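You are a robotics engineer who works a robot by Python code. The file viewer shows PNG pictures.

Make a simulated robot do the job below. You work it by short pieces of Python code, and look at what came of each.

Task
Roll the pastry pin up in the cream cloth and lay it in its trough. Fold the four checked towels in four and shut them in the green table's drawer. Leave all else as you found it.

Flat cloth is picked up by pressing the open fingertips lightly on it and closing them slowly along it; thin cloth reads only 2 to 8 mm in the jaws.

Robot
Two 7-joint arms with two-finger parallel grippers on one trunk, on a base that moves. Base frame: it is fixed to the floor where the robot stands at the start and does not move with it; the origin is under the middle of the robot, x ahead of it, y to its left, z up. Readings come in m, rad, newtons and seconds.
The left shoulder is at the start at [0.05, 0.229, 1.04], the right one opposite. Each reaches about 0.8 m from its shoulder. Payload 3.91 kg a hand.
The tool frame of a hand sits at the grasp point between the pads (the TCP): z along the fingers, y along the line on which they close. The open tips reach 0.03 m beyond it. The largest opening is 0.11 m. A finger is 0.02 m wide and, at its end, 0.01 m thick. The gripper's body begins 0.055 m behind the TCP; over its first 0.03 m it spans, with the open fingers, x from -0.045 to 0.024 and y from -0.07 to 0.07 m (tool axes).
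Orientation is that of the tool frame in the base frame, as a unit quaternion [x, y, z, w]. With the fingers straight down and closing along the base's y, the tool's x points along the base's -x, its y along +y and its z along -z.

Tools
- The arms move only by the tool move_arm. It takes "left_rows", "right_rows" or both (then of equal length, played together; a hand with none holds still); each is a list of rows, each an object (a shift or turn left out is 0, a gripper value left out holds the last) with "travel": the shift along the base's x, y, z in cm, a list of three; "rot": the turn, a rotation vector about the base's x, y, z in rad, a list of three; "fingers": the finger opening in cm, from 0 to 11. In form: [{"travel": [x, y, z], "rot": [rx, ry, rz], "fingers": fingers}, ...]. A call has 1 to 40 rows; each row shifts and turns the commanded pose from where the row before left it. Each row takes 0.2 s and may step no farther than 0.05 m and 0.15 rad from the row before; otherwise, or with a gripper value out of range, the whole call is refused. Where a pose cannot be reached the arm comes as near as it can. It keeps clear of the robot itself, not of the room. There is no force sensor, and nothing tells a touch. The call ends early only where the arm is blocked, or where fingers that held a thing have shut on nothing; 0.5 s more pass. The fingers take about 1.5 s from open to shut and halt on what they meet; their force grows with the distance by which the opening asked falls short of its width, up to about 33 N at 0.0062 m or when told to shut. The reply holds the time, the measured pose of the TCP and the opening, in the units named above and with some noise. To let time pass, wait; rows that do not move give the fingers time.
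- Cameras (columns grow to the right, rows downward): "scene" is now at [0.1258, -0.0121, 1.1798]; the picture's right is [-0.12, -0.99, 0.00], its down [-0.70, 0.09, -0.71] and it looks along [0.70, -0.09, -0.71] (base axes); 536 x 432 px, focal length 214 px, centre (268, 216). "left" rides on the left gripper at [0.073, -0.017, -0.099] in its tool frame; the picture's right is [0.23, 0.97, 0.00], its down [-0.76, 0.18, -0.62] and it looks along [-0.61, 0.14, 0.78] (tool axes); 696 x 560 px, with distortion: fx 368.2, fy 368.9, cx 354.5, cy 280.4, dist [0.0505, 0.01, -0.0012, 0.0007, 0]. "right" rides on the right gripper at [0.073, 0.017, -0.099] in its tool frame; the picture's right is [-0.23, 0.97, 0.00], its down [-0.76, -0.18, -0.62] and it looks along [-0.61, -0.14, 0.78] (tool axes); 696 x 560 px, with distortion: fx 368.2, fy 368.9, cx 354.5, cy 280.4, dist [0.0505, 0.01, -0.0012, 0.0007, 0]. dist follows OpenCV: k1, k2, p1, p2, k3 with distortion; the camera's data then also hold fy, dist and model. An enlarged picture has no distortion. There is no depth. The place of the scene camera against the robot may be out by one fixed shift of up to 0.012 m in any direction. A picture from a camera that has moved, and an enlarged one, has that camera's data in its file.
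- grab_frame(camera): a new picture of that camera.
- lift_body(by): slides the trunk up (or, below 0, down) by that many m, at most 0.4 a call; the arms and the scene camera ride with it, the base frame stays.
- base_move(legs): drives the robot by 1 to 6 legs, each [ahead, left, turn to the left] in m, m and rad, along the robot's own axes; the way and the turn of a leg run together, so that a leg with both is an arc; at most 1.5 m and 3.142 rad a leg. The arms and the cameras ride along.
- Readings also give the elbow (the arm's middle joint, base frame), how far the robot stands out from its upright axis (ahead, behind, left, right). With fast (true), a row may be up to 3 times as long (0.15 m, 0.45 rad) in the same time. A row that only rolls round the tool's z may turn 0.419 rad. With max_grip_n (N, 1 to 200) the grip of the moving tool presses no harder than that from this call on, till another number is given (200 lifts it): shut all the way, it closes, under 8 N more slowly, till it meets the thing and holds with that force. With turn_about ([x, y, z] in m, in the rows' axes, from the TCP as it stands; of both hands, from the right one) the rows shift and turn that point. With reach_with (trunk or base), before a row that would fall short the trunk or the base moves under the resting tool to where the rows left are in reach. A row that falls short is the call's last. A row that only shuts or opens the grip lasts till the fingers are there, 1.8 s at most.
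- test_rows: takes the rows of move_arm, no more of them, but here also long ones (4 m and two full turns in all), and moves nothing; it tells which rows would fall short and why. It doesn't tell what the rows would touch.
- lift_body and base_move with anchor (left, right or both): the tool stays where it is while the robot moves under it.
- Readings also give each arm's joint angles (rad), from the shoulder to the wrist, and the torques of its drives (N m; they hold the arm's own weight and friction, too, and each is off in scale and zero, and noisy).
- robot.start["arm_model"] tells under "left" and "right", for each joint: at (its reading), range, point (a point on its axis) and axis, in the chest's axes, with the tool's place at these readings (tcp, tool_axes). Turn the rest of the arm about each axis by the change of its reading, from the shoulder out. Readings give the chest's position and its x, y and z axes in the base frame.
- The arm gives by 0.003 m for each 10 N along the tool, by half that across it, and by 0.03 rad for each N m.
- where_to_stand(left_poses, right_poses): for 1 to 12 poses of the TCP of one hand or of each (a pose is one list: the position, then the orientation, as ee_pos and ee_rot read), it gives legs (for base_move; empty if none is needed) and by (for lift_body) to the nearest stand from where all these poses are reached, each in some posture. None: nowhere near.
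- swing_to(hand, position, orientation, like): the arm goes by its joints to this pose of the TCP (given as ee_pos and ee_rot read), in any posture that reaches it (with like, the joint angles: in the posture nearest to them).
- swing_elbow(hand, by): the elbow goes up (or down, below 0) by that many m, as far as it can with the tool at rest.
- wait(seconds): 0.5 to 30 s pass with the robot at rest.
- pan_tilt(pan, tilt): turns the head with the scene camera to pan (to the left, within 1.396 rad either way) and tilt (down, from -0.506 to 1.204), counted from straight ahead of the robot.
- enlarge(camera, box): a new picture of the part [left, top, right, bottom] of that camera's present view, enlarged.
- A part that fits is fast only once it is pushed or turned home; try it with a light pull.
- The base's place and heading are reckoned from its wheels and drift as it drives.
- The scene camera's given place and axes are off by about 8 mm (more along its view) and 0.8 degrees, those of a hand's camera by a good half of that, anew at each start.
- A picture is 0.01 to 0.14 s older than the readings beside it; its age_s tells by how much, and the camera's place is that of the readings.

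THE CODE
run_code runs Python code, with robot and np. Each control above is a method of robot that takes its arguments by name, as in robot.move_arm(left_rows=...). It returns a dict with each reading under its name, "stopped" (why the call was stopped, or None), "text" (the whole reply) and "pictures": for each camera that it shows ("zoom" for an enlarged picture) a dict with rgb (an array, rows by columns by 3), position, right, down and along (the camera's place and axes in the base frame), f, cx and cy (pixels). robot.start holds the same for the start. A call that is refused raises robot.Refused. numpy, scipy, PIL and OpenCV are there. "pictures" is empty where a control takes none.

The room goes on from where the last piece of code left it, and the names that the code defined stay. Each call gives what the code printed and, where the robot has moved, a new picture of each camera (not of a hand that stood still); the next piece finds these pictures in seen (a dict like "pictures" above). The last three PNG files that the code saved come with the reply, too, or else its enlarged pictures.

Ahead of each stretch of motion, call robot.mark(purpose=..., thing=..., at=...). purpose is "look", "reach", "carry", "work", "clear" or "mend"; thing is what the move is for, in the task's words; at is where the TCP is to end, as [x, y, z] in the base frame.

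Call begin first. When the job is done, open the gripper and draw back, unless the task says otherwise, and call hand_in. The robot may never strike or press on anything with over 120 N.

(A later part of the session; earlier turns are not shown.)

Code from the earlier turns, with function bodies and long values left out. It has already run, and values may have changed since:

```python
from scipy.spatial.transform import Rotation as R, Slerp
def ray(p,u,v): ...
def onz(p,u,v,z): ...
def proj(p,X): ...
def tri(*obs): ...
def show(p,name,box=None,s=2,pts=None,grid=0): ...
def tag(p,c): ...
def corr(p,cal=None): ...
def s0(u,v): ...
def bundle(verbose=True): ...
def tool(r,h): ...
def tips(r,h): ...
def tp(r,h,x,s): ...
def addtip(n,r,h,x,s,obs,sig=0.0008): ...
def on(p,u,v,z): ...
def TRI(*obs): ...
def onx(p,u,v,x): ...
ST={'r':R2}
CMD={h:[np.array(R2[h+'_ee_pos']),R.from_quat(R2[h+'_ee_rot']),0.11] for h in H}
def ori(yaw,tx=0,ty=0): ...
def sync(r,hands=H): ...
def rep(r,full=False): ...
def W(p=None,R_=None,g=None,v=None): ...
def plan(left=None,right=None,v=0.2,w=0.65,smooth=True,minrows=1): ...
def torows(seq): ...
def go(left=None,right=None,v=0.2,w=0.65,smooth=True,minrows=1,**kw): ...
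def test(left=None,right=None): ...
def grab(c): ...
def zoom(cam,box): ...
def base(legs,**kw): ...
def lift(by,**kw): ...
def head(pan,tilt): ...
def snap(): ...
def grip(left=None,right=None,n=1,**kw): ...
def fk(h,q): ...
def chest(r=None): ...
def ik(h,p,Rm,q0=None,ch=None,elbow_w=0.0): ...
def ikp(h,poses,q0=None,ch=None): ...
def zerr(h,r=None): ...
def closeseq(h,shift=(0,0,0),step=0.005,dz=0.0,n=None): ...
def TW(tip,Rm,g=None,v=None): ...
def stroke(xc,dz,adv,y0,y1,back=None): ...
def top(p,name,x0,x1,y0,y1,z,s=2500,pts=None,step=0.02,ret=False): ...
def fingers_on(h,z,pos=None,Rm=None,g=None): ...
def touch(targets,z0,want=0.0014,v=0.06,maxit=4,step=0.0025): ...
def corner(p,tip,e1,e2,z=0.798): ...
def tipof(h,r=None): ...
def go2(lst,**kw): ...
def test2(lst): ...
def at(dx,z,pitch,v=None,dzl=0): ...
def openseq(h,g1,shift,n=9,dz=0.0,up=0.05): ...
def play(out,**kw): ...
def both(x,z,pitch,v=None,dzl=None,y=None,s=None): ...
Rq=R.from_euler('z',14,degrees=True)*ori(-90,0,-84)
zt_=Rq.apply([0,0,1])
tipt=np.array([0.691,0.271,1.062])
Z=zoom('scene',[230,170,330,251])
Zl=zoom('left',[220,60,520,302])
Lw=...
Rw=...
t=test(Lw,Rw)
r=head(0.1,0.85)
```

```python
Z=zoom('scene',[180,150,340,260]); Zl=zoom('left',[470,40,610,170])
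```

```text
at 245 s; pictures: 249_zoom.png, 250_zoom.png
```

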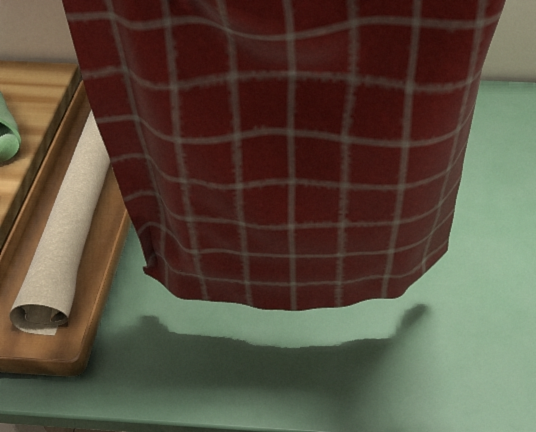

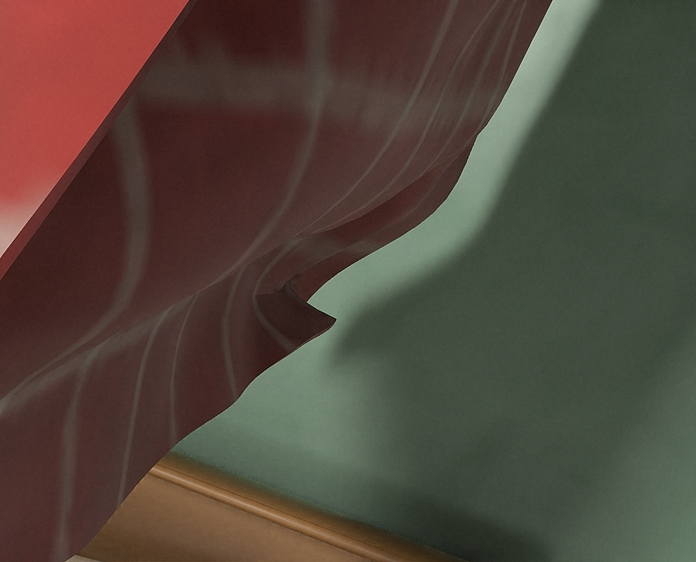

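```python
SEP=0.281; yc=0.372; DZL=0.017; YW=(-90,135)
robot.mark(purpose='work', thing='red checked towel: lay it down and fold it in half', at=[0.87,0.23,1.0])
lst=[both(0.56,1.22,28),both(0.515,1.18,22,v=0.12),both(0.52,1.10,20,v=0.12)]
lst2=[both(0.63,1.03,26),both(0.76,0.985,32),both(0.88,0.97,35)]
test2(lst+lst2)
r=go2(lst,v=0.16)
Za=zoom('scene',[170,150,390,327])
r=go2(lst2,v=0.13)
Z=zoom('scene',[190,160,370,305])
```

```text
every row is in reach
t 248.2 stopped=None base=[0.1535, 0.3123, 0.0] chest z 1.274
 left [0.5098 0.5127 1.1463] err [0.1 0.2 1.1] mm, 0.003 rad, grip 0.0019, q [1.72, 1.06, -1.51, 2.43, -1.72, 1.57, -0.2]
 right [0.5085 0.233  1.1293] err [-1.2  1.5  1.1] mm, 0.006 rad, grip 0.0024, q [1.75, 0.57, -1.61, 2.31, -1.77, 1.57, -0.61]
 ! left joints allow a turn about the tool's z of: [2.793, -3.142] | right joints allow a turn about the tool's z of: [3.665, -2.443]
t 253.7 stopped=None base=[0.1536, 0.3123, 0.0] chest z 1.274
 left [0.8621 0.5123 1.0129] err [-0.7 -0.2  1.3] mm, 0.008 rad, grip 0.0019, q [1.41, 0.4, -1.62, 0.94, -2.02, 0.89, -0.86]
 right [0.8628 0.2311 0.9959] err [ 0.  -0.4  1.3] mm, 0.004 rad, grip 0.0024, q [1.41, 0.12, -1.72, 0.76, -2.03, 0.88, -1.48]
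 ! left joints allow a turn about the tool's z of: [2.094, -4.189] | right joints allow a turn about the tool's z of: [4.712, -1.571]
at 254 s; pictures: scene, right, left, 253_zoom.png, 255_zoom.png
```

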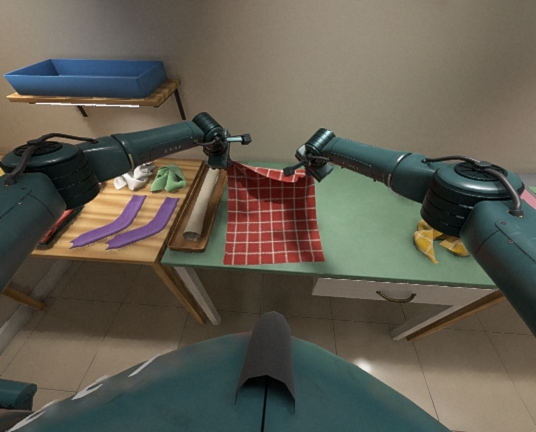

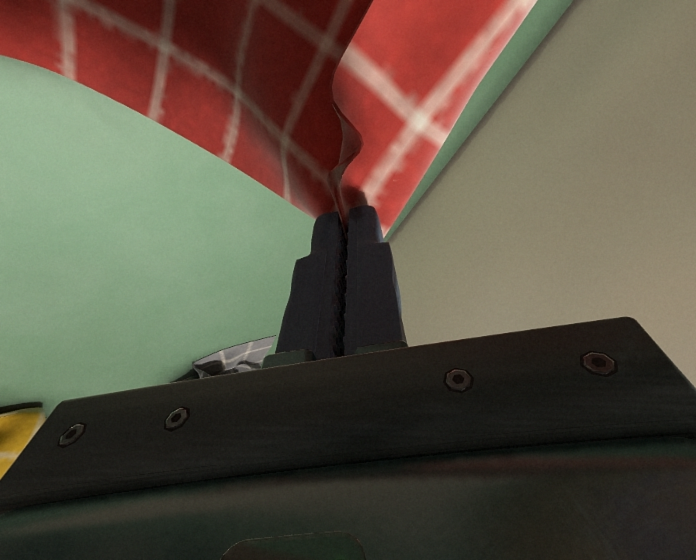

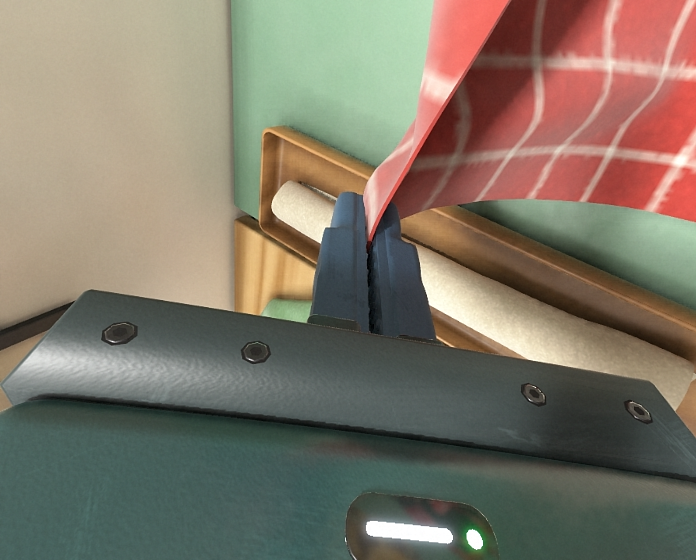

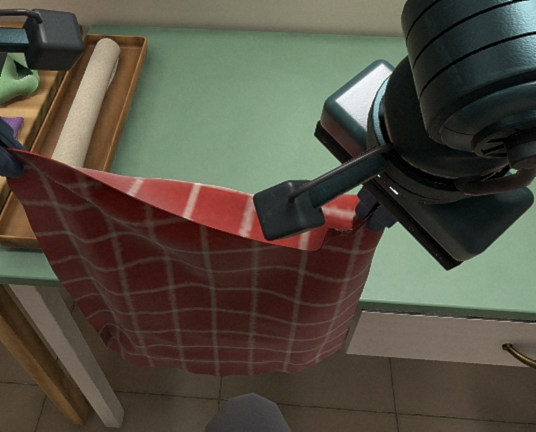

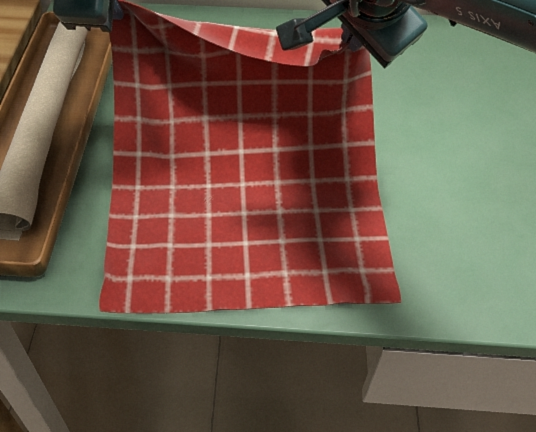

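```python
print([on(Z,u,v,0.797).round(3) for u,v in [(100,311),(401,302),(112,185),(380,176)]])
r=go(TW([0.922,0.498,0.975],ori(-90,37)),TW([0.888,0.219,0.962],ori(135,37)),v=0.08)
Z=zoom('scene',[190,160,370,305])
```

```text
[array([0.597, 0.49 , 0.797]), array([0.642, 0.164, 0.797]), array([0.773, 0.518, 0.797]), array([0.824, 0.178, 0.797])]
t 255.5 stopped=None base=[0.1535, 0.3123, 0.0] chest z 1.274
 left [0.9037 0.4975 0.9999] err [-0.2 -0.5  0.9] mm, 0.005 rad, grip 0.0019, q [1.36, 0.17, -1.57, 0.5, -1.93, 0.78, -1.1]
 right [0.8699 0.2197 0.9872] err [-0.   0.7  1.2] mm, 0.005 rad, grip 0.0024, q [1.39, 0.13, -1.73, 0.74, -2.06, 0.83, -1.47]
 ! left joints allow a turn about the tool's z of: [1.92, -4.189] | right joints allow a turn about the tool's z of: [4.712, -1.571]
at 256 s; pictures: scene, right, left, 258_zoom.png
```

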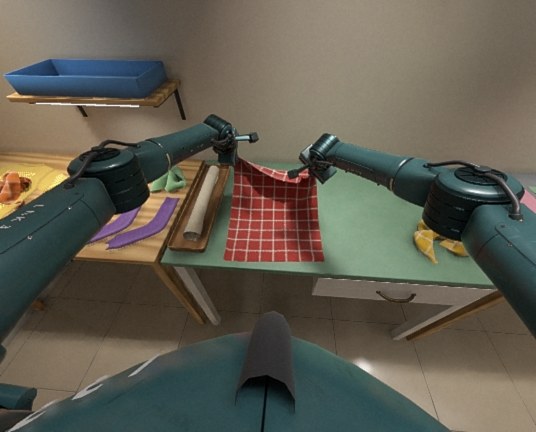

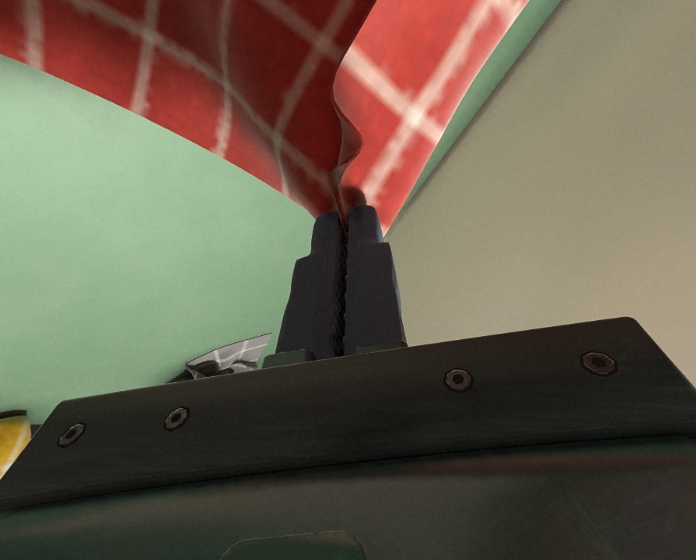

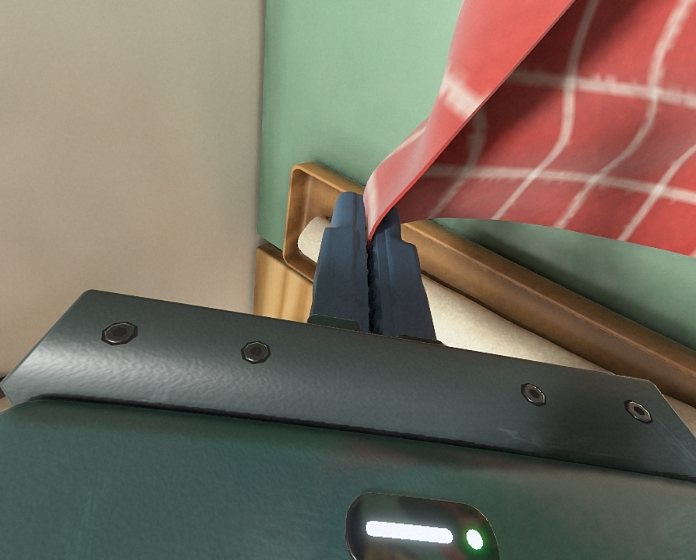

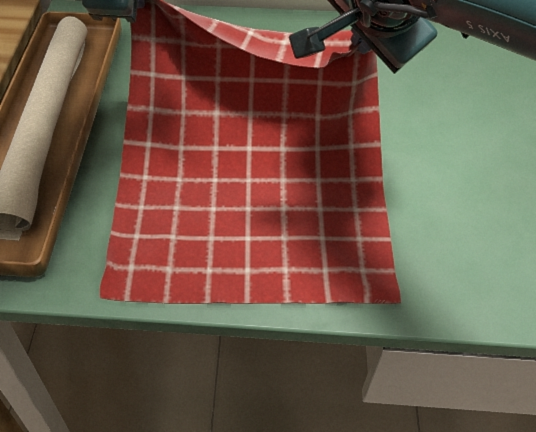

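```python
cl=on(Z,100,299,0.797); cr=on(Z,401,303,0.797); print(cl,cr,np.linalg.norm(cl-cr),[on(Z,u,v,0.797).round(3) for u,v in [(118,176),(383,179)]])
ey=(cl-cr)/np.linalg.norm(cl-cr); ex=np.array([ey[1],-ey[0],0]); hd=np.degrees(np.arctan2(ex[1],ex[0])); print(hd)
Rz=R.from_euler('z',hd,degrees=True)
OFF={'left':np.array([0.001,0.005,0.0]),'right':np.array([0.004,-0.002,0.003])}
FOLD=0.221; FREE={'left':0.183,'right':0.164}
def fp(h,hgt,pitch,v=None,margin=0.007):
    s=FREE[h]-hgt+margin
    base_=(cl-0.015*ey) if h=='left' else (cr+0.044*ey)
    p=base_+(FOLD-s)*ex+OFF[h]+[0,0,hgt]
    return TW(p,Rz*ori(-90 if h=='left' else 135,pitch),v=v)
lst=[(fp('left',0.186,37,margin=0.0),fp('right',0.168,35,margin=0.0)),(fp('left',0.13,40),fp('right',0.118,22)),(fp('left',0.075,45),fp('right',0.068,10)),(fp('left',0.03,48,v=0.08),fp('right',0.027,0))]
test2(lst)
r=go2(lst,v=0.11)
Z=zoom('scene',[200,180,350,301])
```

```text
[0.61114555 0.49310947 0.797     ] [0.6408522  0.16386119 0.797     ] 0.3305857095056283 [array([0.789, 0.513, 0.797]), array([0.819, 0.174, 0.797])]
5.155591936351856
left hand would fall short: row 6, 7 (row 6: joint 3, 5 at its end (1 is at the shoulder); short by 0.015 m and 0.017 rad; another posture of the arm reaches the last pose; with reach_with the robot looks for a place from which the rows are in reach)
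Traceback (most recent call last):
  File "code90", line 13, in <module>
    test2(lst)
    ~~~~~^^^^^
  File "code57", line 11, in test2
    t=test([a for a,b in lst],[b for a,b in lst]); assert 'every row is in reach' in t['text']
                                                          ^^^^^^^^^^^^^^^^^^^^^^^^^^^^^^^^^^^^
AssertionError
at 256 s; pictures: scene
```

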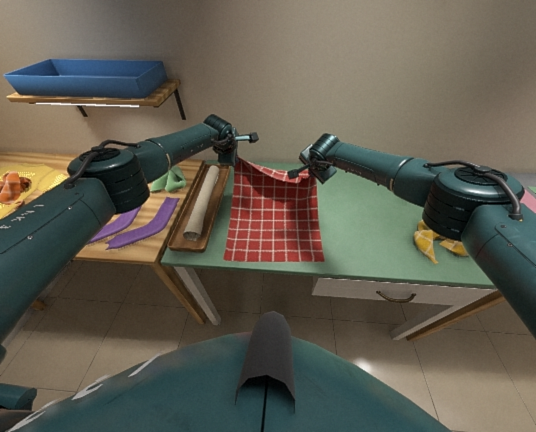

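```python
ch=(chest()[0]-[0,0,0.14],chest()[1])
ikp('left',[(a['p'],a['R']) for a,b in lst],ch=ch); ikp('right',[(b['p'],b['R']) for a,b in lst],ch=ch);
r=lift(-0.14,anchor='both')
test2(lst)
r=go2(lst,v=0.11)
Z=zoom('scene',[190,150,360,287])
```

```text
left [0.819 0.502 1.007] [ 1.62  0.55 -1.56  1.33 -2.05  1.2  -0.62] err 0.000 0.00 elbow [0.48 0.69 1.15]
left [0.755 0.496 0.95 ] [ 1.51  0.69 -1.61  1.68 -2.28  1.21 -0.34] err 0.000 0.00 elbow [0.45 0.72 1.12]
left [0.698 0.491 0.893] [ 1.37  0.77 -1.67  1.92 -2.59  1.23 -0.09] err 0.000 0.00 elbow [0.43 0.74 1.08]
left [0.652 0.487 0.847] [ 1.38  0.77 -1.9   2.04 -2.81  1.25  0.18] err 0.000 0.00 elbow [0.43 0.74 1.08]
right [0.848 0.224 0.993] [ 1.63  0.27 -1.64  1.03 -1.91  1.09 -1.58] err 0.000 0.00 elbow [0.51 0.02 1.15]
right [0.797 0.22  0.946] [ 1.59  0.31 -1.65  1.12 -1.79  1.23 -1.58] err 0.000 0.00 elbow [0.51 0.01 1.14]
right [0.753 0.216 0.898] [ 1.52  0.32 -1.66  1.15 -1.69  1.33 -1.59] err 0.000 0.00 elbow [0.5  0.01 1.12]
right [0.718 0.213 0.857] [ 1.46  0.31 -1.67  1.13 -1.61  1.4  -1.62] err 0.000 0.00 elbow [0.5  0.01 1.1 ]
t 258.3 stopped=None base=[0.1535, 0.3123, 0.0] chest z 1.134
 left [0.9037 0.4975 1.0013] err [0. 0. 0.] mm, 0.000 rad, grip 0.0019, q [1.6, 0.26, -1.55, 0.68, -1.87, 1.02, -1.07]
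 right [0.8699 0.2195 0.9886] err [0. 0. 0.] mm, 0.000 rad, grip 0.0024, q [1.63, 0.2, -1.68, 0.9, -1.92, 1.05, -1.53]
every row is in reach
t 262.6 stopped=None base=[0.1536, 0.3123, 0.0] chest z 1.134
 left [0.6519 0.4868 0.8458] err [-0.1  0.2 -1.3] mm, 0.004 rad, grip 0.0019, q [1.3, 0.78, -1.82, 2.03, -2.83, 1.26, 0.12]
 right [0.7171 0.2123 0.856 ] err [-0.5 -0.3 -1. ] mm, 0.006 rad, grip 0.0024, q [1.47, 0.31, -1.69, 1.13, -1.6, 1.39, -1.62]
 ! left joints allow a turn about the tool's z of: [3.665, -2.967] | right joints allow a turn about the tool's z of: [4.538, -1.396]
at 263 s; pictures: scene, right, left, 265_zoom.png
```

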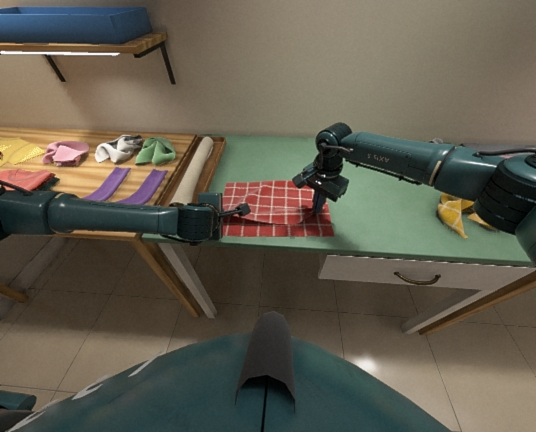

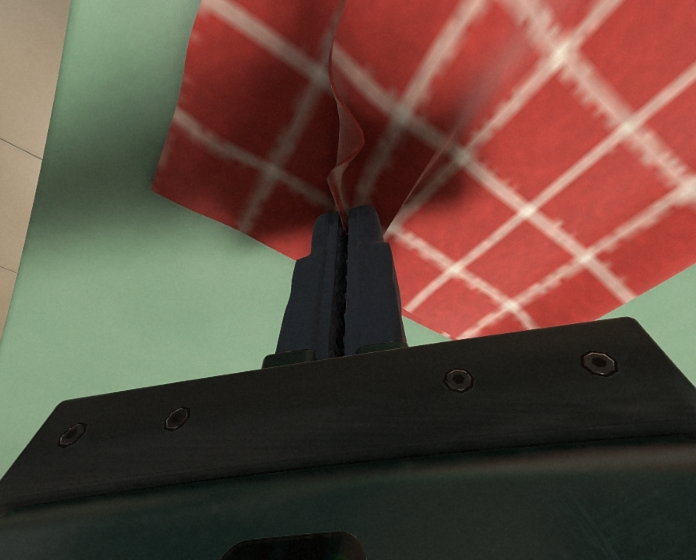

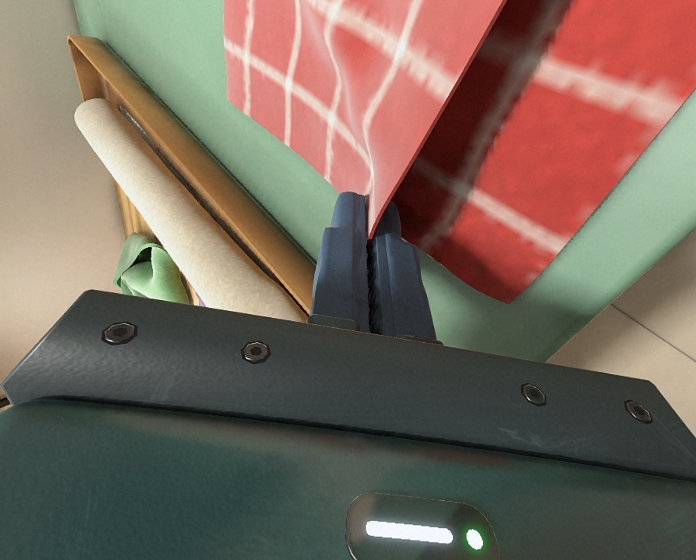

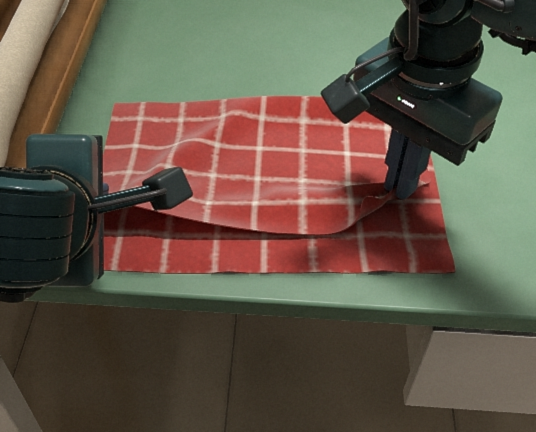

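```python
S=snap()
cl2,dl=corner(S['left'],(511,303),(690,112),(420,252),z=0.797)
cr2,dr=corner(S['right'],(152,190),(199,5),(295,259),z=0.8)
print('fold L',on(S['left'],227,98,0.803),'fold R',on(S['right'],455,338,0.806),tipof('left'),tipof('right'))
top(Z,'a.png',0.58,0.92,0.12,0.56,0.80,s=2200,pts=[cl2,cr2])
```

```text
tip [0.6142 0.495  0.797 ] diag -40 angle 104
tip [0.6447 0.1627 0.8   ] diag 51 angle 91
fold L [0.83148628 0.50985104 0.803     ] fold R [0.81722935 0.18273787 0.806     ] [0.67402008 0.48880255 0.8256334 ] [0.71715648 0.21227971 0.82600006]
at 263 s; pictures: a.png
```

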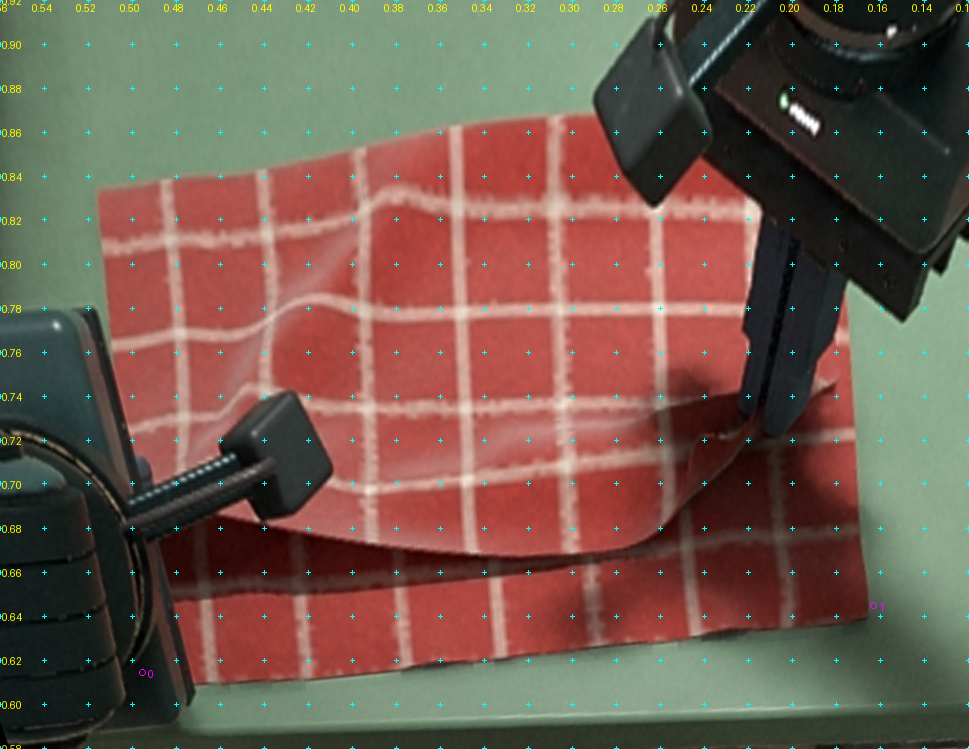

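```python
tl=cl2+0.034*ex-0.013*ey; tr=cr2+0.050*ex+0.043*ey; print(tl,tr,np.linalg.norm(tl-tr))
Rl=Rz*ori(-90,42); Rr=Rz*ori(135,0)
Lw=[TW([*(tl-0.006*ex)[:2],0.826],Rl),TW([*tl[:2],0.811],Rl)]
Rw=[TW([*(tr-0.008*ex)[:2],0.828],Rr),TW([*tr[:2],0.8045],Rr)]
t=test(Lw,Rw); assert 'every row is in reach' in t['text']
r=go(Lw,Rw,v=0.04)
Z=zoom('scene',[190,150,360,287])
top(Z,'a.png',0.58,0.92,0.12,0.56,0.80,s=2200,pts=[cl2,cr2])
```

```text
[0.64924725 0.48515192 0.797     ] [0.69067174 0.21005163 0.8       ] 0.2782178290932394
every row is in reach
t 265.1 stopped=None base=[0.1535, 0.3123, 0.0] chest z 1.133
 left [0.6295 0.4836 0.8329] err [ 0.2  0.3 -0.4] mm, 0.004 rad, grip 0.0019, q [1.31, 0.78, -1.83, 2.07, -2.72, 1.27, 0.11]
 right [0.6906 0.2103 0.8336] err [-0.1  0.2 -0.9] mm, 0.007 rad, grip 0.0024, q [1.44, 0.38, -1.71, 1.28, -1.64, 1.35, -1.53]
 ! left joints allow a turn about the tool's z of: [3.665, -3.316] | right joints allow a turn about the tool's z of: [4.538, -1.396]
at 265 s; pictures: scene, right, left, a.png
```

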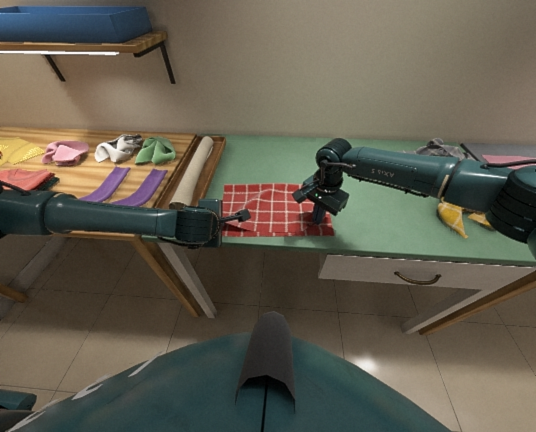

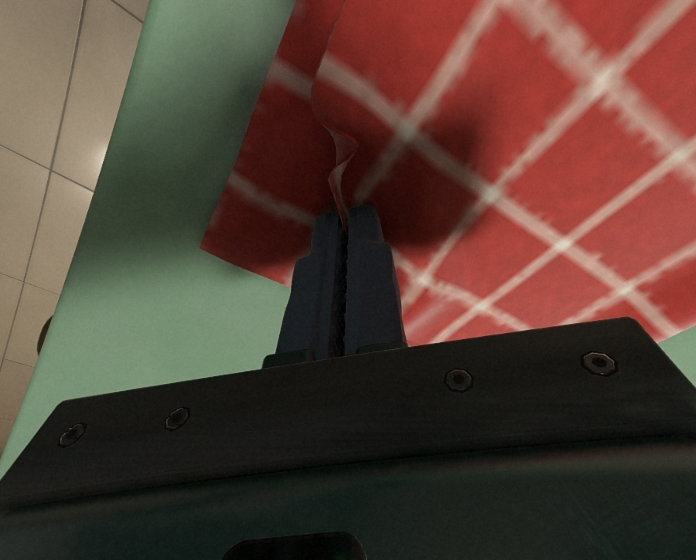

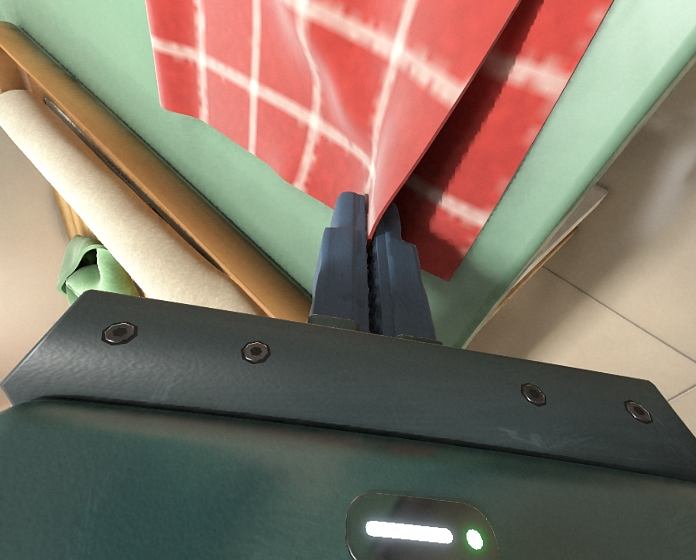

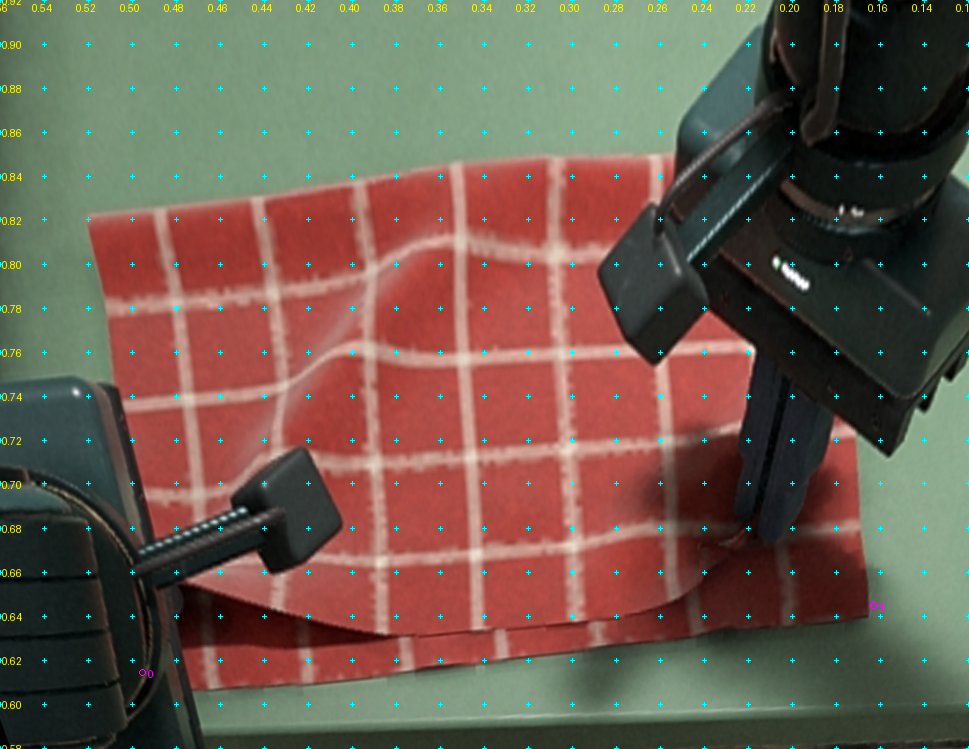

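```python
robot.mark(purpose='clear', thing='red checked towel', at=[0.67,0.185,0.885])
sr=openseq('right',0.056,-0.030*dr+[0,-0.003,0],dz=-0.0018)
pl,Rl,_=CMD['left']; up=Rl.apply([0,1,0]); up=up*np.sign(up[2])
sl=plan(left=[W(pl+0.009*up+[0,0,0.001],None,0.02,v=0.025),W(pl+0.009*up-0.045*ex+[0,0,0.002],v=0.05),W(pl-0.06*ex+[0,0,0.06],Rz*ori(-90,30),v=0.1)])['left']
r=play({'left':sl,'right':sr})
Z=zoom('scene',[190,150,360,287])
top(Z,'a.png',0.58,0.92,0.12,0.56,0.80,s=2200)
```

```text
t 268.9 stopped=None base=[0.1535, 0.3123, 0.0] chest z 1.133
 left [0.5695 0.4784 0.8932] err [ 0.   0.4 -0.1] mm, 0.004 rad, grip 0.0178, q [1.45, 0.85, -1.73, 2.28, -2.33, 1.43, 0.04]
 right [0.6714 0.1836 0.8819] err [-0.5 -0.1 -0.8] mm, 0.007 rad, grip 0.0559, q [1.51, 0.51, -1.68, 1.46, -1.61, 1.43, -1.49]
 ! left joints allow a turn about the tool's z of: [3.491, -3.665] | right joints allow a turn about the tool's z of: [4.538, -1.396]
at 269 s; pictures: scene, right, left, a.png
```

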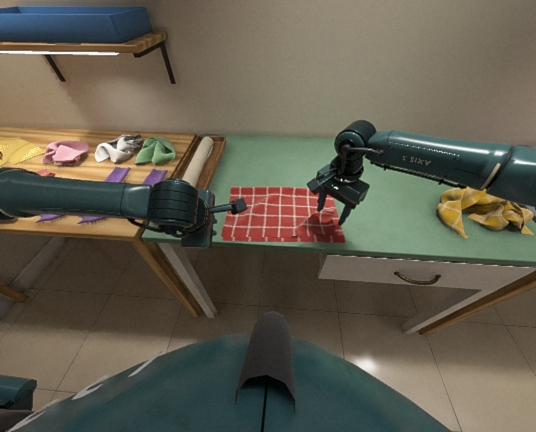

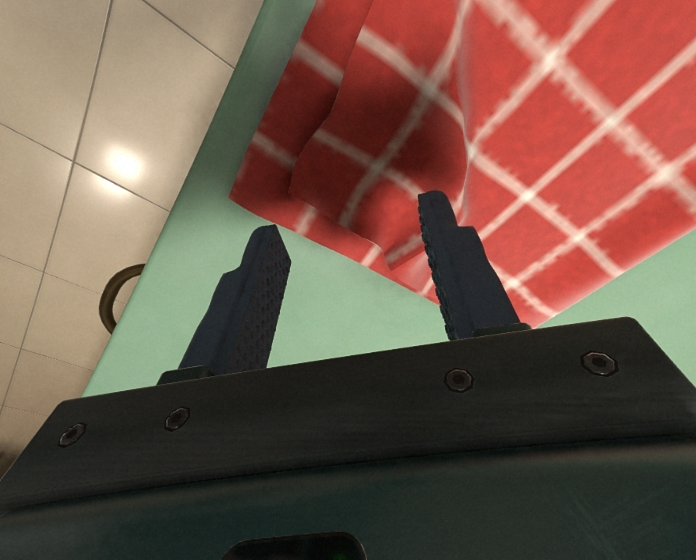

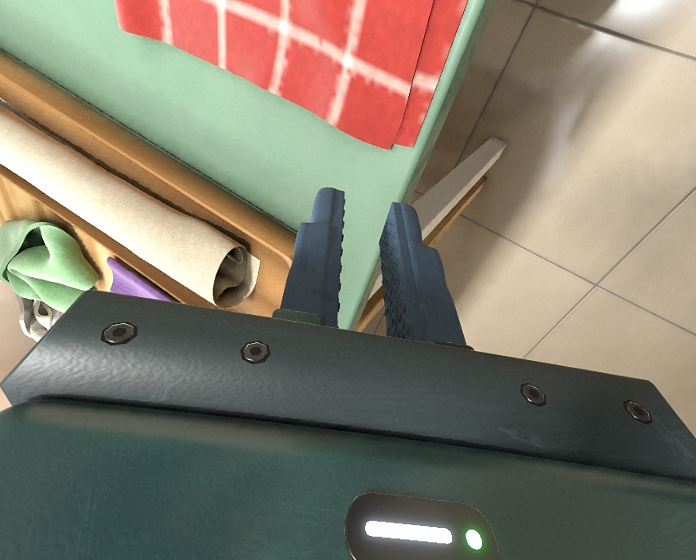

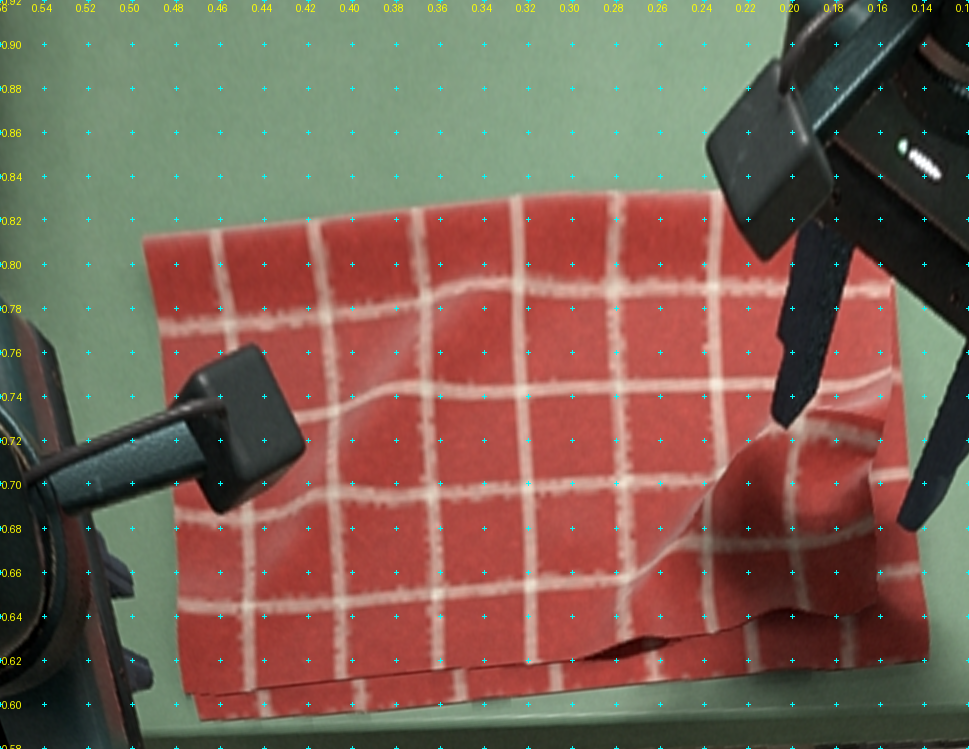

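```python
S=snap()
Zh=zoom('scene',[380,255,460,305])
print('handle apex',TRI((S['right'],102,300),(S['scene'],417,285)))
ch=(chest()[0]+[0.056,0.128,0],chest()[1])
ikp('right',[([0.62,0.15,0.92],ori(110,20)),([0.50,-0.02,0.85],ori(95,50)),([0.50,-0.096,0.72],ori(90,70)),([0.565,-0.096,0.697],ori(90,70)),([0.45,-0.096,0.697],ori(90,70)),([0.35,-0.096,0.697],ori(90,70)),([0.25,-0.096,0.697],ori(90,70))],ch=ch);
```

```text
handle apex (array([ 0.5752, -0.0877,  0.7012]), [0.0097, 0.0097])
right [0.62 0.15 0.92] [ 1.51  1.3  -1.64  2.23 -1.95  1.29 -0.92] err 0.000 0.00 elbow [ 0.36 -0.08  1.13]
right [ 0.5  -0.02  0.85] [ 1.66  2.23 -2.26  2.26 -2.46  0.3  -1.15] err 0.000 0.00 elbow [ 0.09 -0.04  1.11]
right [ 0.5   -0.096  0.72 ] [ 0.88  1.42 -2.38  1.53 -1.44 -1.15 -1.63] err 0.000 0.00 elbow [ 0.3  -0.09  1.08]
right [ 0.565 -0.096  0.697] [ 0.9   1.27 -2.33  1.37 -1.36 -1.06 -1.59] err 0.000 0.00 elbow [ 0.33 -0.08  1.06]
right [ 0.45  -0.096  0.697] [ 0.72  1.34 -2.42  1.45 -1.39 -1.34 -1.61] err 0.000 0.00 elbow [ 0.3  -0.09  1.06]
right [ 0.35  -0.096  0.697] [ 0.46  1.29 -2.47  1.41 -1.35 -1.65 -1.59] err 0.000 0.00 elbow [ 0.29 -0.08  1.04]
right [ 0.25  -0.096  0.697] [ 0.11  1.15 -2.45  1.25 -1.23 -1.93 -1.53] err 0.000 0.00 elbow [ 0.26 -0.07  0.99]
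at 269 s; pictures: 274_zoom.png
```

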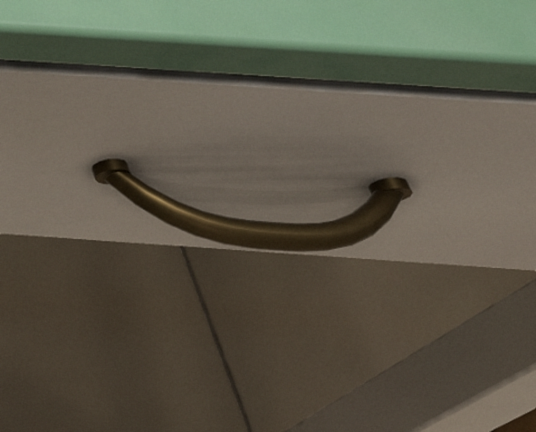

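```python
robot.mark(purpose='reach', thing="green table's drawer handle", at=[0.565,-0.093,0.70])
r=base([[0.055,0.125,0.0]])
r=head(-0.45,0.85)
q0=np.array(r['right_joint angles'])
for pitch in (55,70):
    qs=q0
    for p,Rm in [([0.62,0.15,0.92],ori(110,20)),([0.50,-0.02,0.85],ori(95,45)),([0.50,-0.096,0.735],ori(90,pitch))]:
        qs,e,er,el=ik('right',p,Rm,qs)
    print(pitch,qs.round(2),e)
    ikp('right',[([x,-0.096,0.70],ori(90,pitch)) for x in (0.565,0.45,0.35,0.27)],q0=qs)
```

```text
t 270.5 stopped=None base=[0.2073, 0.4388, 0.001] chest z 1.133
 left [0.6256 0.6039 0.8926] err [0. 0. 0.] mm, 0.000 rad, grip 0.0178, q [1.45, 0.85, -1.73, 2.28, -2.33, 1.43, 0.04]
 right [0.727  0.3096 0.8816] err [0. 0. 0.] mm, 0.000 rad, grip 0.0559, q [1.51, 0.51, -1.68, 1.46, -1.61, 1.43, -1.49]
55 [ 1.32  1.68 -2.52  1.71 -1.54 -0.58 -1.72] 4.202878179925039e-06
right [ 0.565 -0.096  0.7  ] [ 1.22  1.39 -2.49  1.52 -1.35 -0.66 -1.66] err 0.000 0.00 elbow [ 0.32 -0.09  1.1 ]
right [ 0.45  -0.096  0.7  ] [ 1.03  1.54 -2.52  1.63 -1.48 -0.88 -1.67] err 0.000 0.00 elbow [ 0.27 -0.1   1.11]
right [ 0.35  -0.096  0.7  ] [ 0.71  1.52 -2.52  1.62 -1.49 -1.2  -1.65] err 0.000 0.00 elbow [ 0.27 -0.1   1.1 ]
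right [ 0.27  -0.096  0.7  ] [ 0.39  1.39 -2.52  1.53 -1.42 -1.51 -1.63] err 0.000 0.00 elbow [ 0.27 -0.09  1.07]
70 [ 0.95  1.48 -2.39  1.59 -1.47 -1.1  -1.65] 3.756273762792022e-06
right [ 0.565 -0.096  0.7  ] [ 0.92  1.28 -2.34  1.38 -1.35 -1.06 -1.6 ] err 0.000 0.00 elbow [ 0.33 -0.08  1.06]
right [ 0.45  -0.096  0.7  ] [ 0.74  1.35 -2.43  1.47 -1.39 -1.34 -1.62] err 0.000 0.00 elbow [ 0.3  -0.09  1.06]
right [ 0.35  -0.096  0.7  ] [ 0.48  1.3  -2.49  1.43 -1.35 -1.64 -1.6 ] err 0.000 0.00 elbow [ 0.29 -0.09  1.04]
right [ 0.27  -0.096  0.7  ] [ 0.21  1.19 -2.48  1.32 -1.26 -1.88 -1.56] err 0.000 0.00 elbow [ 0.27 -0.07  1.01]
at 272 s; pictures: scene, right, left
```

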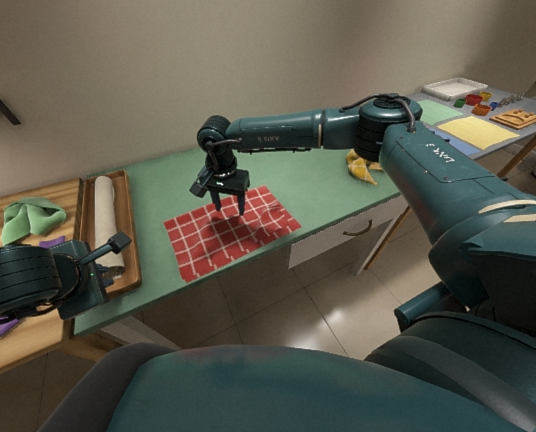

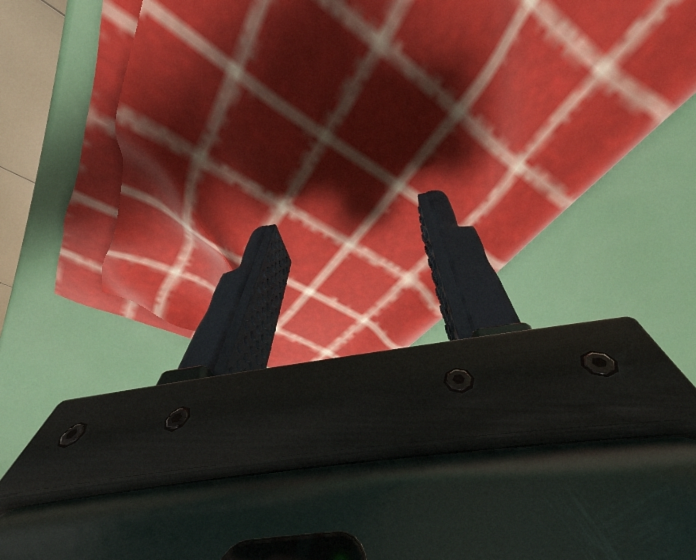

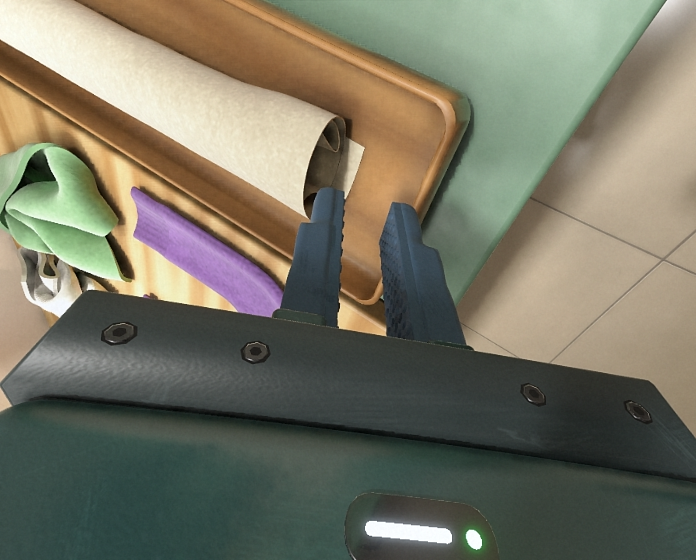

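```python
Zh=zoom('scene',[330,205,390,253])
def fkb(h,q):
    cp,cR=chest(); a,b,pts,_=fk(h,q); return cR.apply(a)+cp,cR*b,cR.apply(pts)+cp
q0=np.array(ST['r']['right_joint angles'])
PIT=65
q1,e,_,_=ik('right',[0.505,-0.093,0.728],ori(90,PIT),[1.05,1.5,-2.3,1.6,-1.5,-0.95,-1.66]); print(q1.round(2),e)
qm,e,_,_=ik('right',[0.57,0.05,0.88],ori(100,12),[1.3,1.3,-1.9,1.9,-1.7,0.8,-1.5]); print(qm.round(2),e)
from scipy.interpolate import CubicSpline
cs=CubicSpline([0,0.45,1],[q0,qm,q1])
for s in np.linspace(0,1,12):
    p,Rm,pts=fkb('right',cs(s)); print('%.2f'%s,p.round(3),Rm.apply([0,0,1]).round(2),(p+Rm.apply([0,0,.03])).round(3),pts[5].round(2))
```

```text
[ 0.98  1.51 -2.36  1.62 -1.47 -0.96 -1.68] 8.738486000609384e-08
[ 1.48  1.57 -1.72  2.16 -1.84  1.2  -1.1 ] 7.71282421451988e-07
0.00 [0.727 0.309 0.882] [ 0.  0. -1.] [0.727 0.309 0.852] [0.73 0.31 1.07]
0.09 [0.702 0.206 0.901] [ 0.05 -0.07 -1.  ] [0.703 0.203 0.871] [0.69 0.22 1.09]
0.18 [0.665 0.132 0.91 ] [ 0.09 -0.11 -0.99] [0.668 0.128 0.88 ] [0.65 0.15 1.1 ]
0.27 [0.627 0.084 0.908] [ 0.13 -0.11 -0.99] [0.63  0.081 0.878] [0.6  0.11 1.1 ]
0.36 [0.593 0.059 0.897] [ 0.16 -0.07 -0.98] [0.598 0.057 0.867] [0.56 0.07 1.08]
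0.45 [0.569 0.05  0.879] [ 0.21  0.   -0.98] [0.575 0.05  0.85 ] [0.53 0.05 1.06]
0.55 [0.554 0.05  0.857] [ 0.27  0.11 -0.96] [0.563 0.053 0.828] [0.5  0.03 1.04]
0.64 [0.549 0.052 0.832] [ 0.36  0.22 -0.9 ] [0.56  0.058 0.805] [0.48 0.01 1.  ]
0.73 [0.548 0.045 0.804] [ 0.49  0.3  -0.82] [0.563 0.053 0.779] [ 0.46 -0.01  0.96]
0.82 [0.547 0.019 0.773] [ 0.64  0.28 -0.72] [0.566 0.028 0.752] [ 0.43 -0.03  0.91]
0.91 [ 0.534 -0.03   0.743] [ 0.79  0.17 -0.59] [ 0.557 -0.025  0.725] [ 0.38 -0.06  0.86]
1.00 [ 0.505 -0.093  0.728] [ 0.91  0.   -0.42] [ 0.532 -0.093  0.715] [ 0.33 -0.09  0.81]
at 272 s; pictures: 278_zoom.png
```

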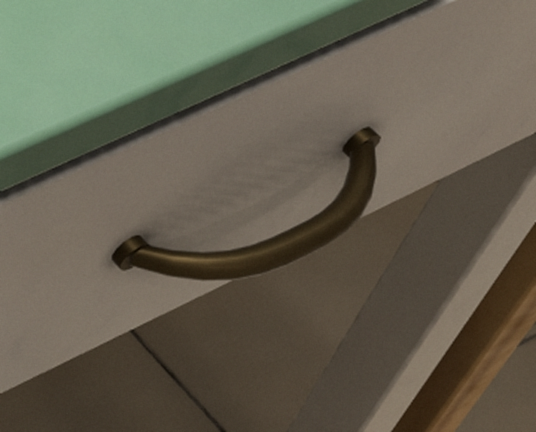

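```python
print([on(Zh,u,v,0.691).round(3) for u,v in [(128,252),(361,141),(295,245)]])
qm,e,_,_=ik('right',[0.535,0.04,0.88],ori(100,14),[1.3,1.3,-1.9,1.9,-1.7,0.8,-1.5])
cs=CubicSpline([0,0.45,1],[q0,qm,q1])
N=24; ss=np.linspace(0,1,N+1); ss=ss-0.1*np.sin(2*np.pi*ss)/(2*np.pi)*6
p0,R0_,_=fkb('right',q0); dp=CMD['right'][0]-p0; dR=CMD['right'][1]*R0_.inv()
seq=[]
for s in ss:
    p,Rm,_=fkb('right',cs(s)); seq.append((p+dp*(1-s),R.from_rotvec(dR.as_rotvec()*(1-s))*Rm,0.056-0.016*min(1,3*s)))
rows=torows(seq); print(max(np.linalg.norm(x['travel']) for x in rows),max(np.linalg.norm(x['rot']) for x in rows))
sl=plan(left=[W([0.63,0.52,0.93],ori(-55,15)),W([0.62,0.42,0.92],ori(0,0),0.056)],v=0.1,w=0.4)['left']
print(len(sl),len(seq))
n=max(len(sl),len(seq))
t=robot.test_rows(right_rows=torows(seq+[seq[-1]]*(n-len(seq))),left_rows=torows(sl+[sl[-1]]*(n-len(sl)))); print(t['text'])
```

```text
[array([ 0.599, -0.037,  0.691]), array([ 0.603, -0.157,  0.691]), array([ 0.574, -0.097,  0.691])]
3.982776549393947 0.12018769952605916
23 25
every row is in reach
at 272 s; pictures: scene
```

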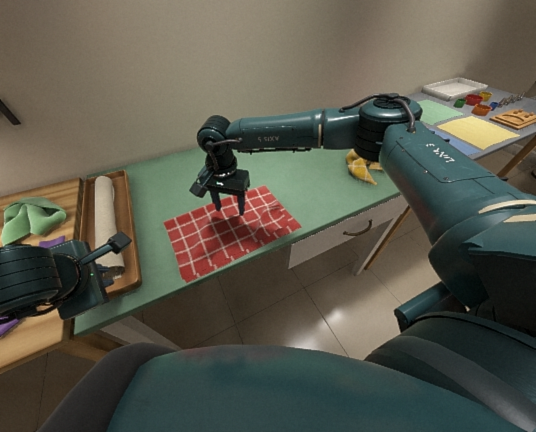

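```python
r=play({'left':sl,'right':seq},full=True)
Zr=zoom('right',[200,60,520,318]); Zh=zoom('scene',[290,190,410,287])
```

```text
t 277.4 stopped=None base=[0.207, 0.4392, 0.001] chest z 1.133
 left [0.6194 0.4189 0.92  ] err [-0.6 -1.1  0. ] mm, 0.007 rad, grip 0.0564, q [1.36, 0.2, -1.41, 1.66, -1.76, 1.71, 1.43]
    tq [13.18, -0.98, 5.96, -0.52, -0.02, 0.06, -0.05] elbow [0.5592, 0.7101, 1.073]
 right [ 0.5042 -0.0939  0.7274] err [-0.8 -0.9 -0.6] mm, 0.004 rad, grip 0.0413, q [0.83, 1.52, -2.21, 1.61, -1.48, -0.95, -1.67]
    tq [2.57, 8.23, 2.12, 0.54, -0.05, -0.74, -0.01] elbow [0.2749, -0.0991, 1.1021]
 ! left joints allow a turn about the tool's z of: [4.363, -1.571] | right joints allow a turn about the tool's z of: [4.538, -1.222]
at 277 s; pictures: scene, right, left, 282_zoom.png, 283_zoom.png
```

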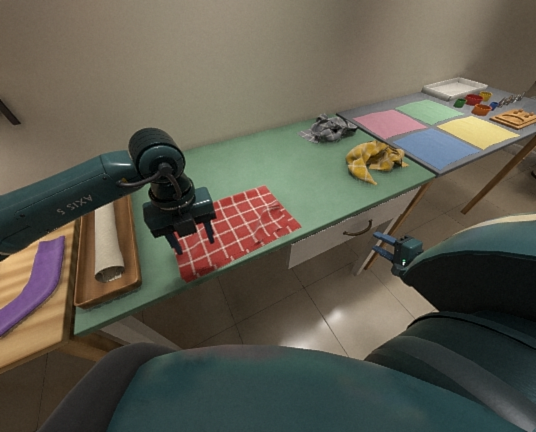

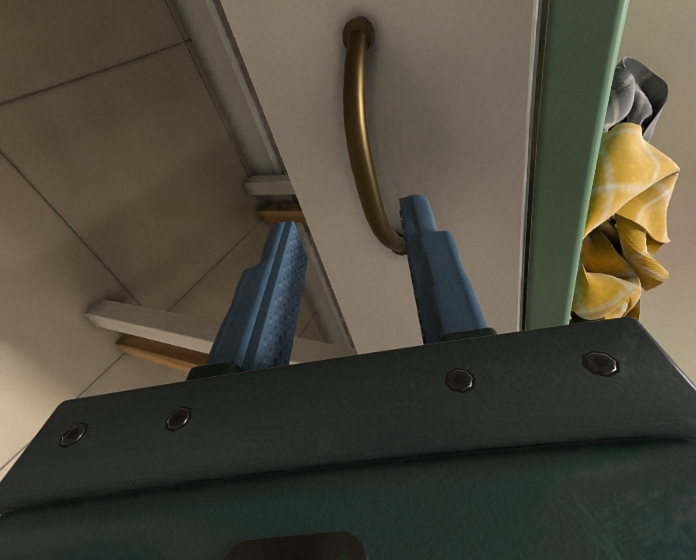

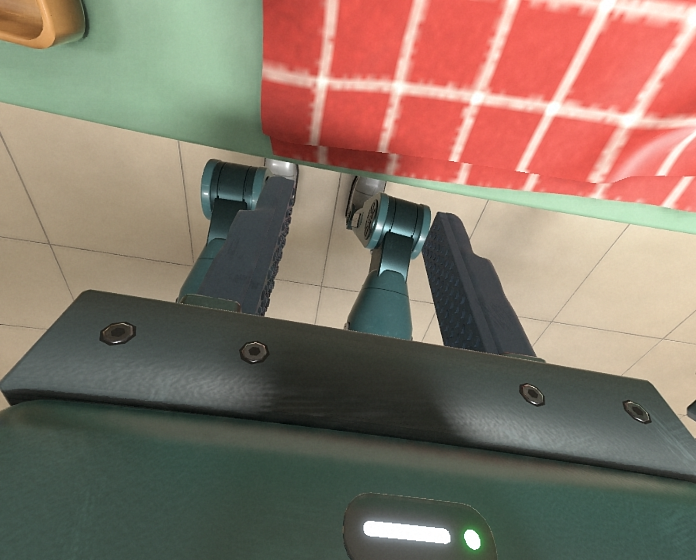

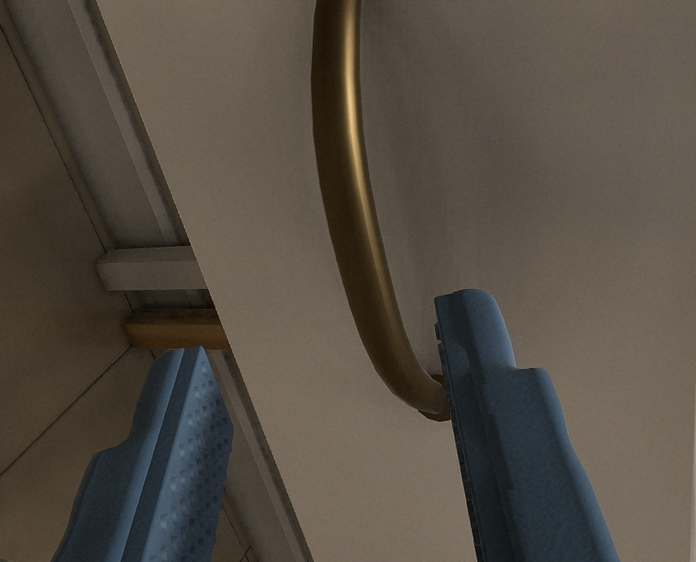

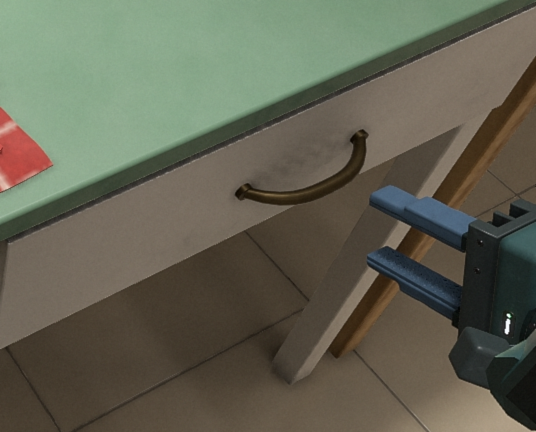

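```python
S=snap()
a,_=TRI((S['right'],358,34),(Zh,242,191)); print(a,_)
b,_=TRI((Zr,438,397),(Zh,361,135)); print(b,_)
zz=(a[2]+b[2])/2
print([on(Zh,u,v,zz).round(4) for u,v in [(290,198),(320,190),(340,180)]],[on(S['right'],u,v,zz).round(4) for u,v in [(354,110),(360,160),(372,205)]])
def ony(p,u,v,y):
    o,d=ray(corr(p),u,v); return o+d*(y-o[1])/d[1]
print(TRI((S['right'],361,165),(Zh,323,189)))
```

```text
[ 0.5976 -0.0345  0.6995] [0.0036, 0.0036]
[ 0.596  -0.1454  0.7063] [0.0, 0.0]
[array([ 0.5732, -0.0559,  0.7029]), array([ 0.5693, -0.0814,  0.7029]), array([ 0.5702, -0.1017,  0.7029])] [array([ 0.5788, -0.0617,  0.7029]), array([ 0.5744, -0.0825,  0.7029]), array([ 0.5767, -0.1077,  0.7029])]
(array([ 0.5677, -0.0818,  0.7063]), [0.0004, 0.0004])
at 277 s; pictures: none, as the robot has not moved
```

```python
Rd=ori(91.5,PIT); zt_=Rd.apply([0,0,1])
r=go(right=[TW(np.array([0.579,-0.09,0.6985])-0.02*zt_,Rd,0.03),TW([0.579,-0.09,0.6985],Rd,v=0.05)],v=0.1,quiet=True)
r=grip(right=0.0)
assert 0.004<r['right_grip_width']<0.014
HP0=CMD['right'][0].copy(); DAX=np.array([-1,-0.027,0])
robot.mark(purpose='work', thing="green table's drawer: pull it open", at=list(HP0+0.3*DAX))
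r=go(right=[W(HP0+0.03*DAX,v=0.06),W(HP0+0.2*DAX)],v=0.12,full=True)
```

```text
t 280.0 stopped=None base=[0.207, 0.4392, 0.001] chest z 1.133
 left [0.6188 0.4193 0.9206] err [-1.2 -0.7  0.6] mm, 0.007 rad, grip 0.0564, q [1.36, 0.2, -1.41, 1.66, -1.76, 1.71, 1.43]
 right [ 0.5491 -0.0911  0.7122] err [-2.7 -1.1  1. ] mm, 0.003 rad, grip 0.0000, q [0.84, 1.42, -2.16, 1.52, -1.42, -0.88, -1.69]
 ! right joints allow a turn about the tool's z of: [4.712, -1.222]
Traceback (most recent call last):
  File "code101", line 5, in <module>
    assert 0.004<r['right_grip_width']<0.014
           ^^^^^^^^^^^^^^^^^^^^^^^^^^^^^^^^^
AssertionError
at 280 s; pictures: scene, right
```

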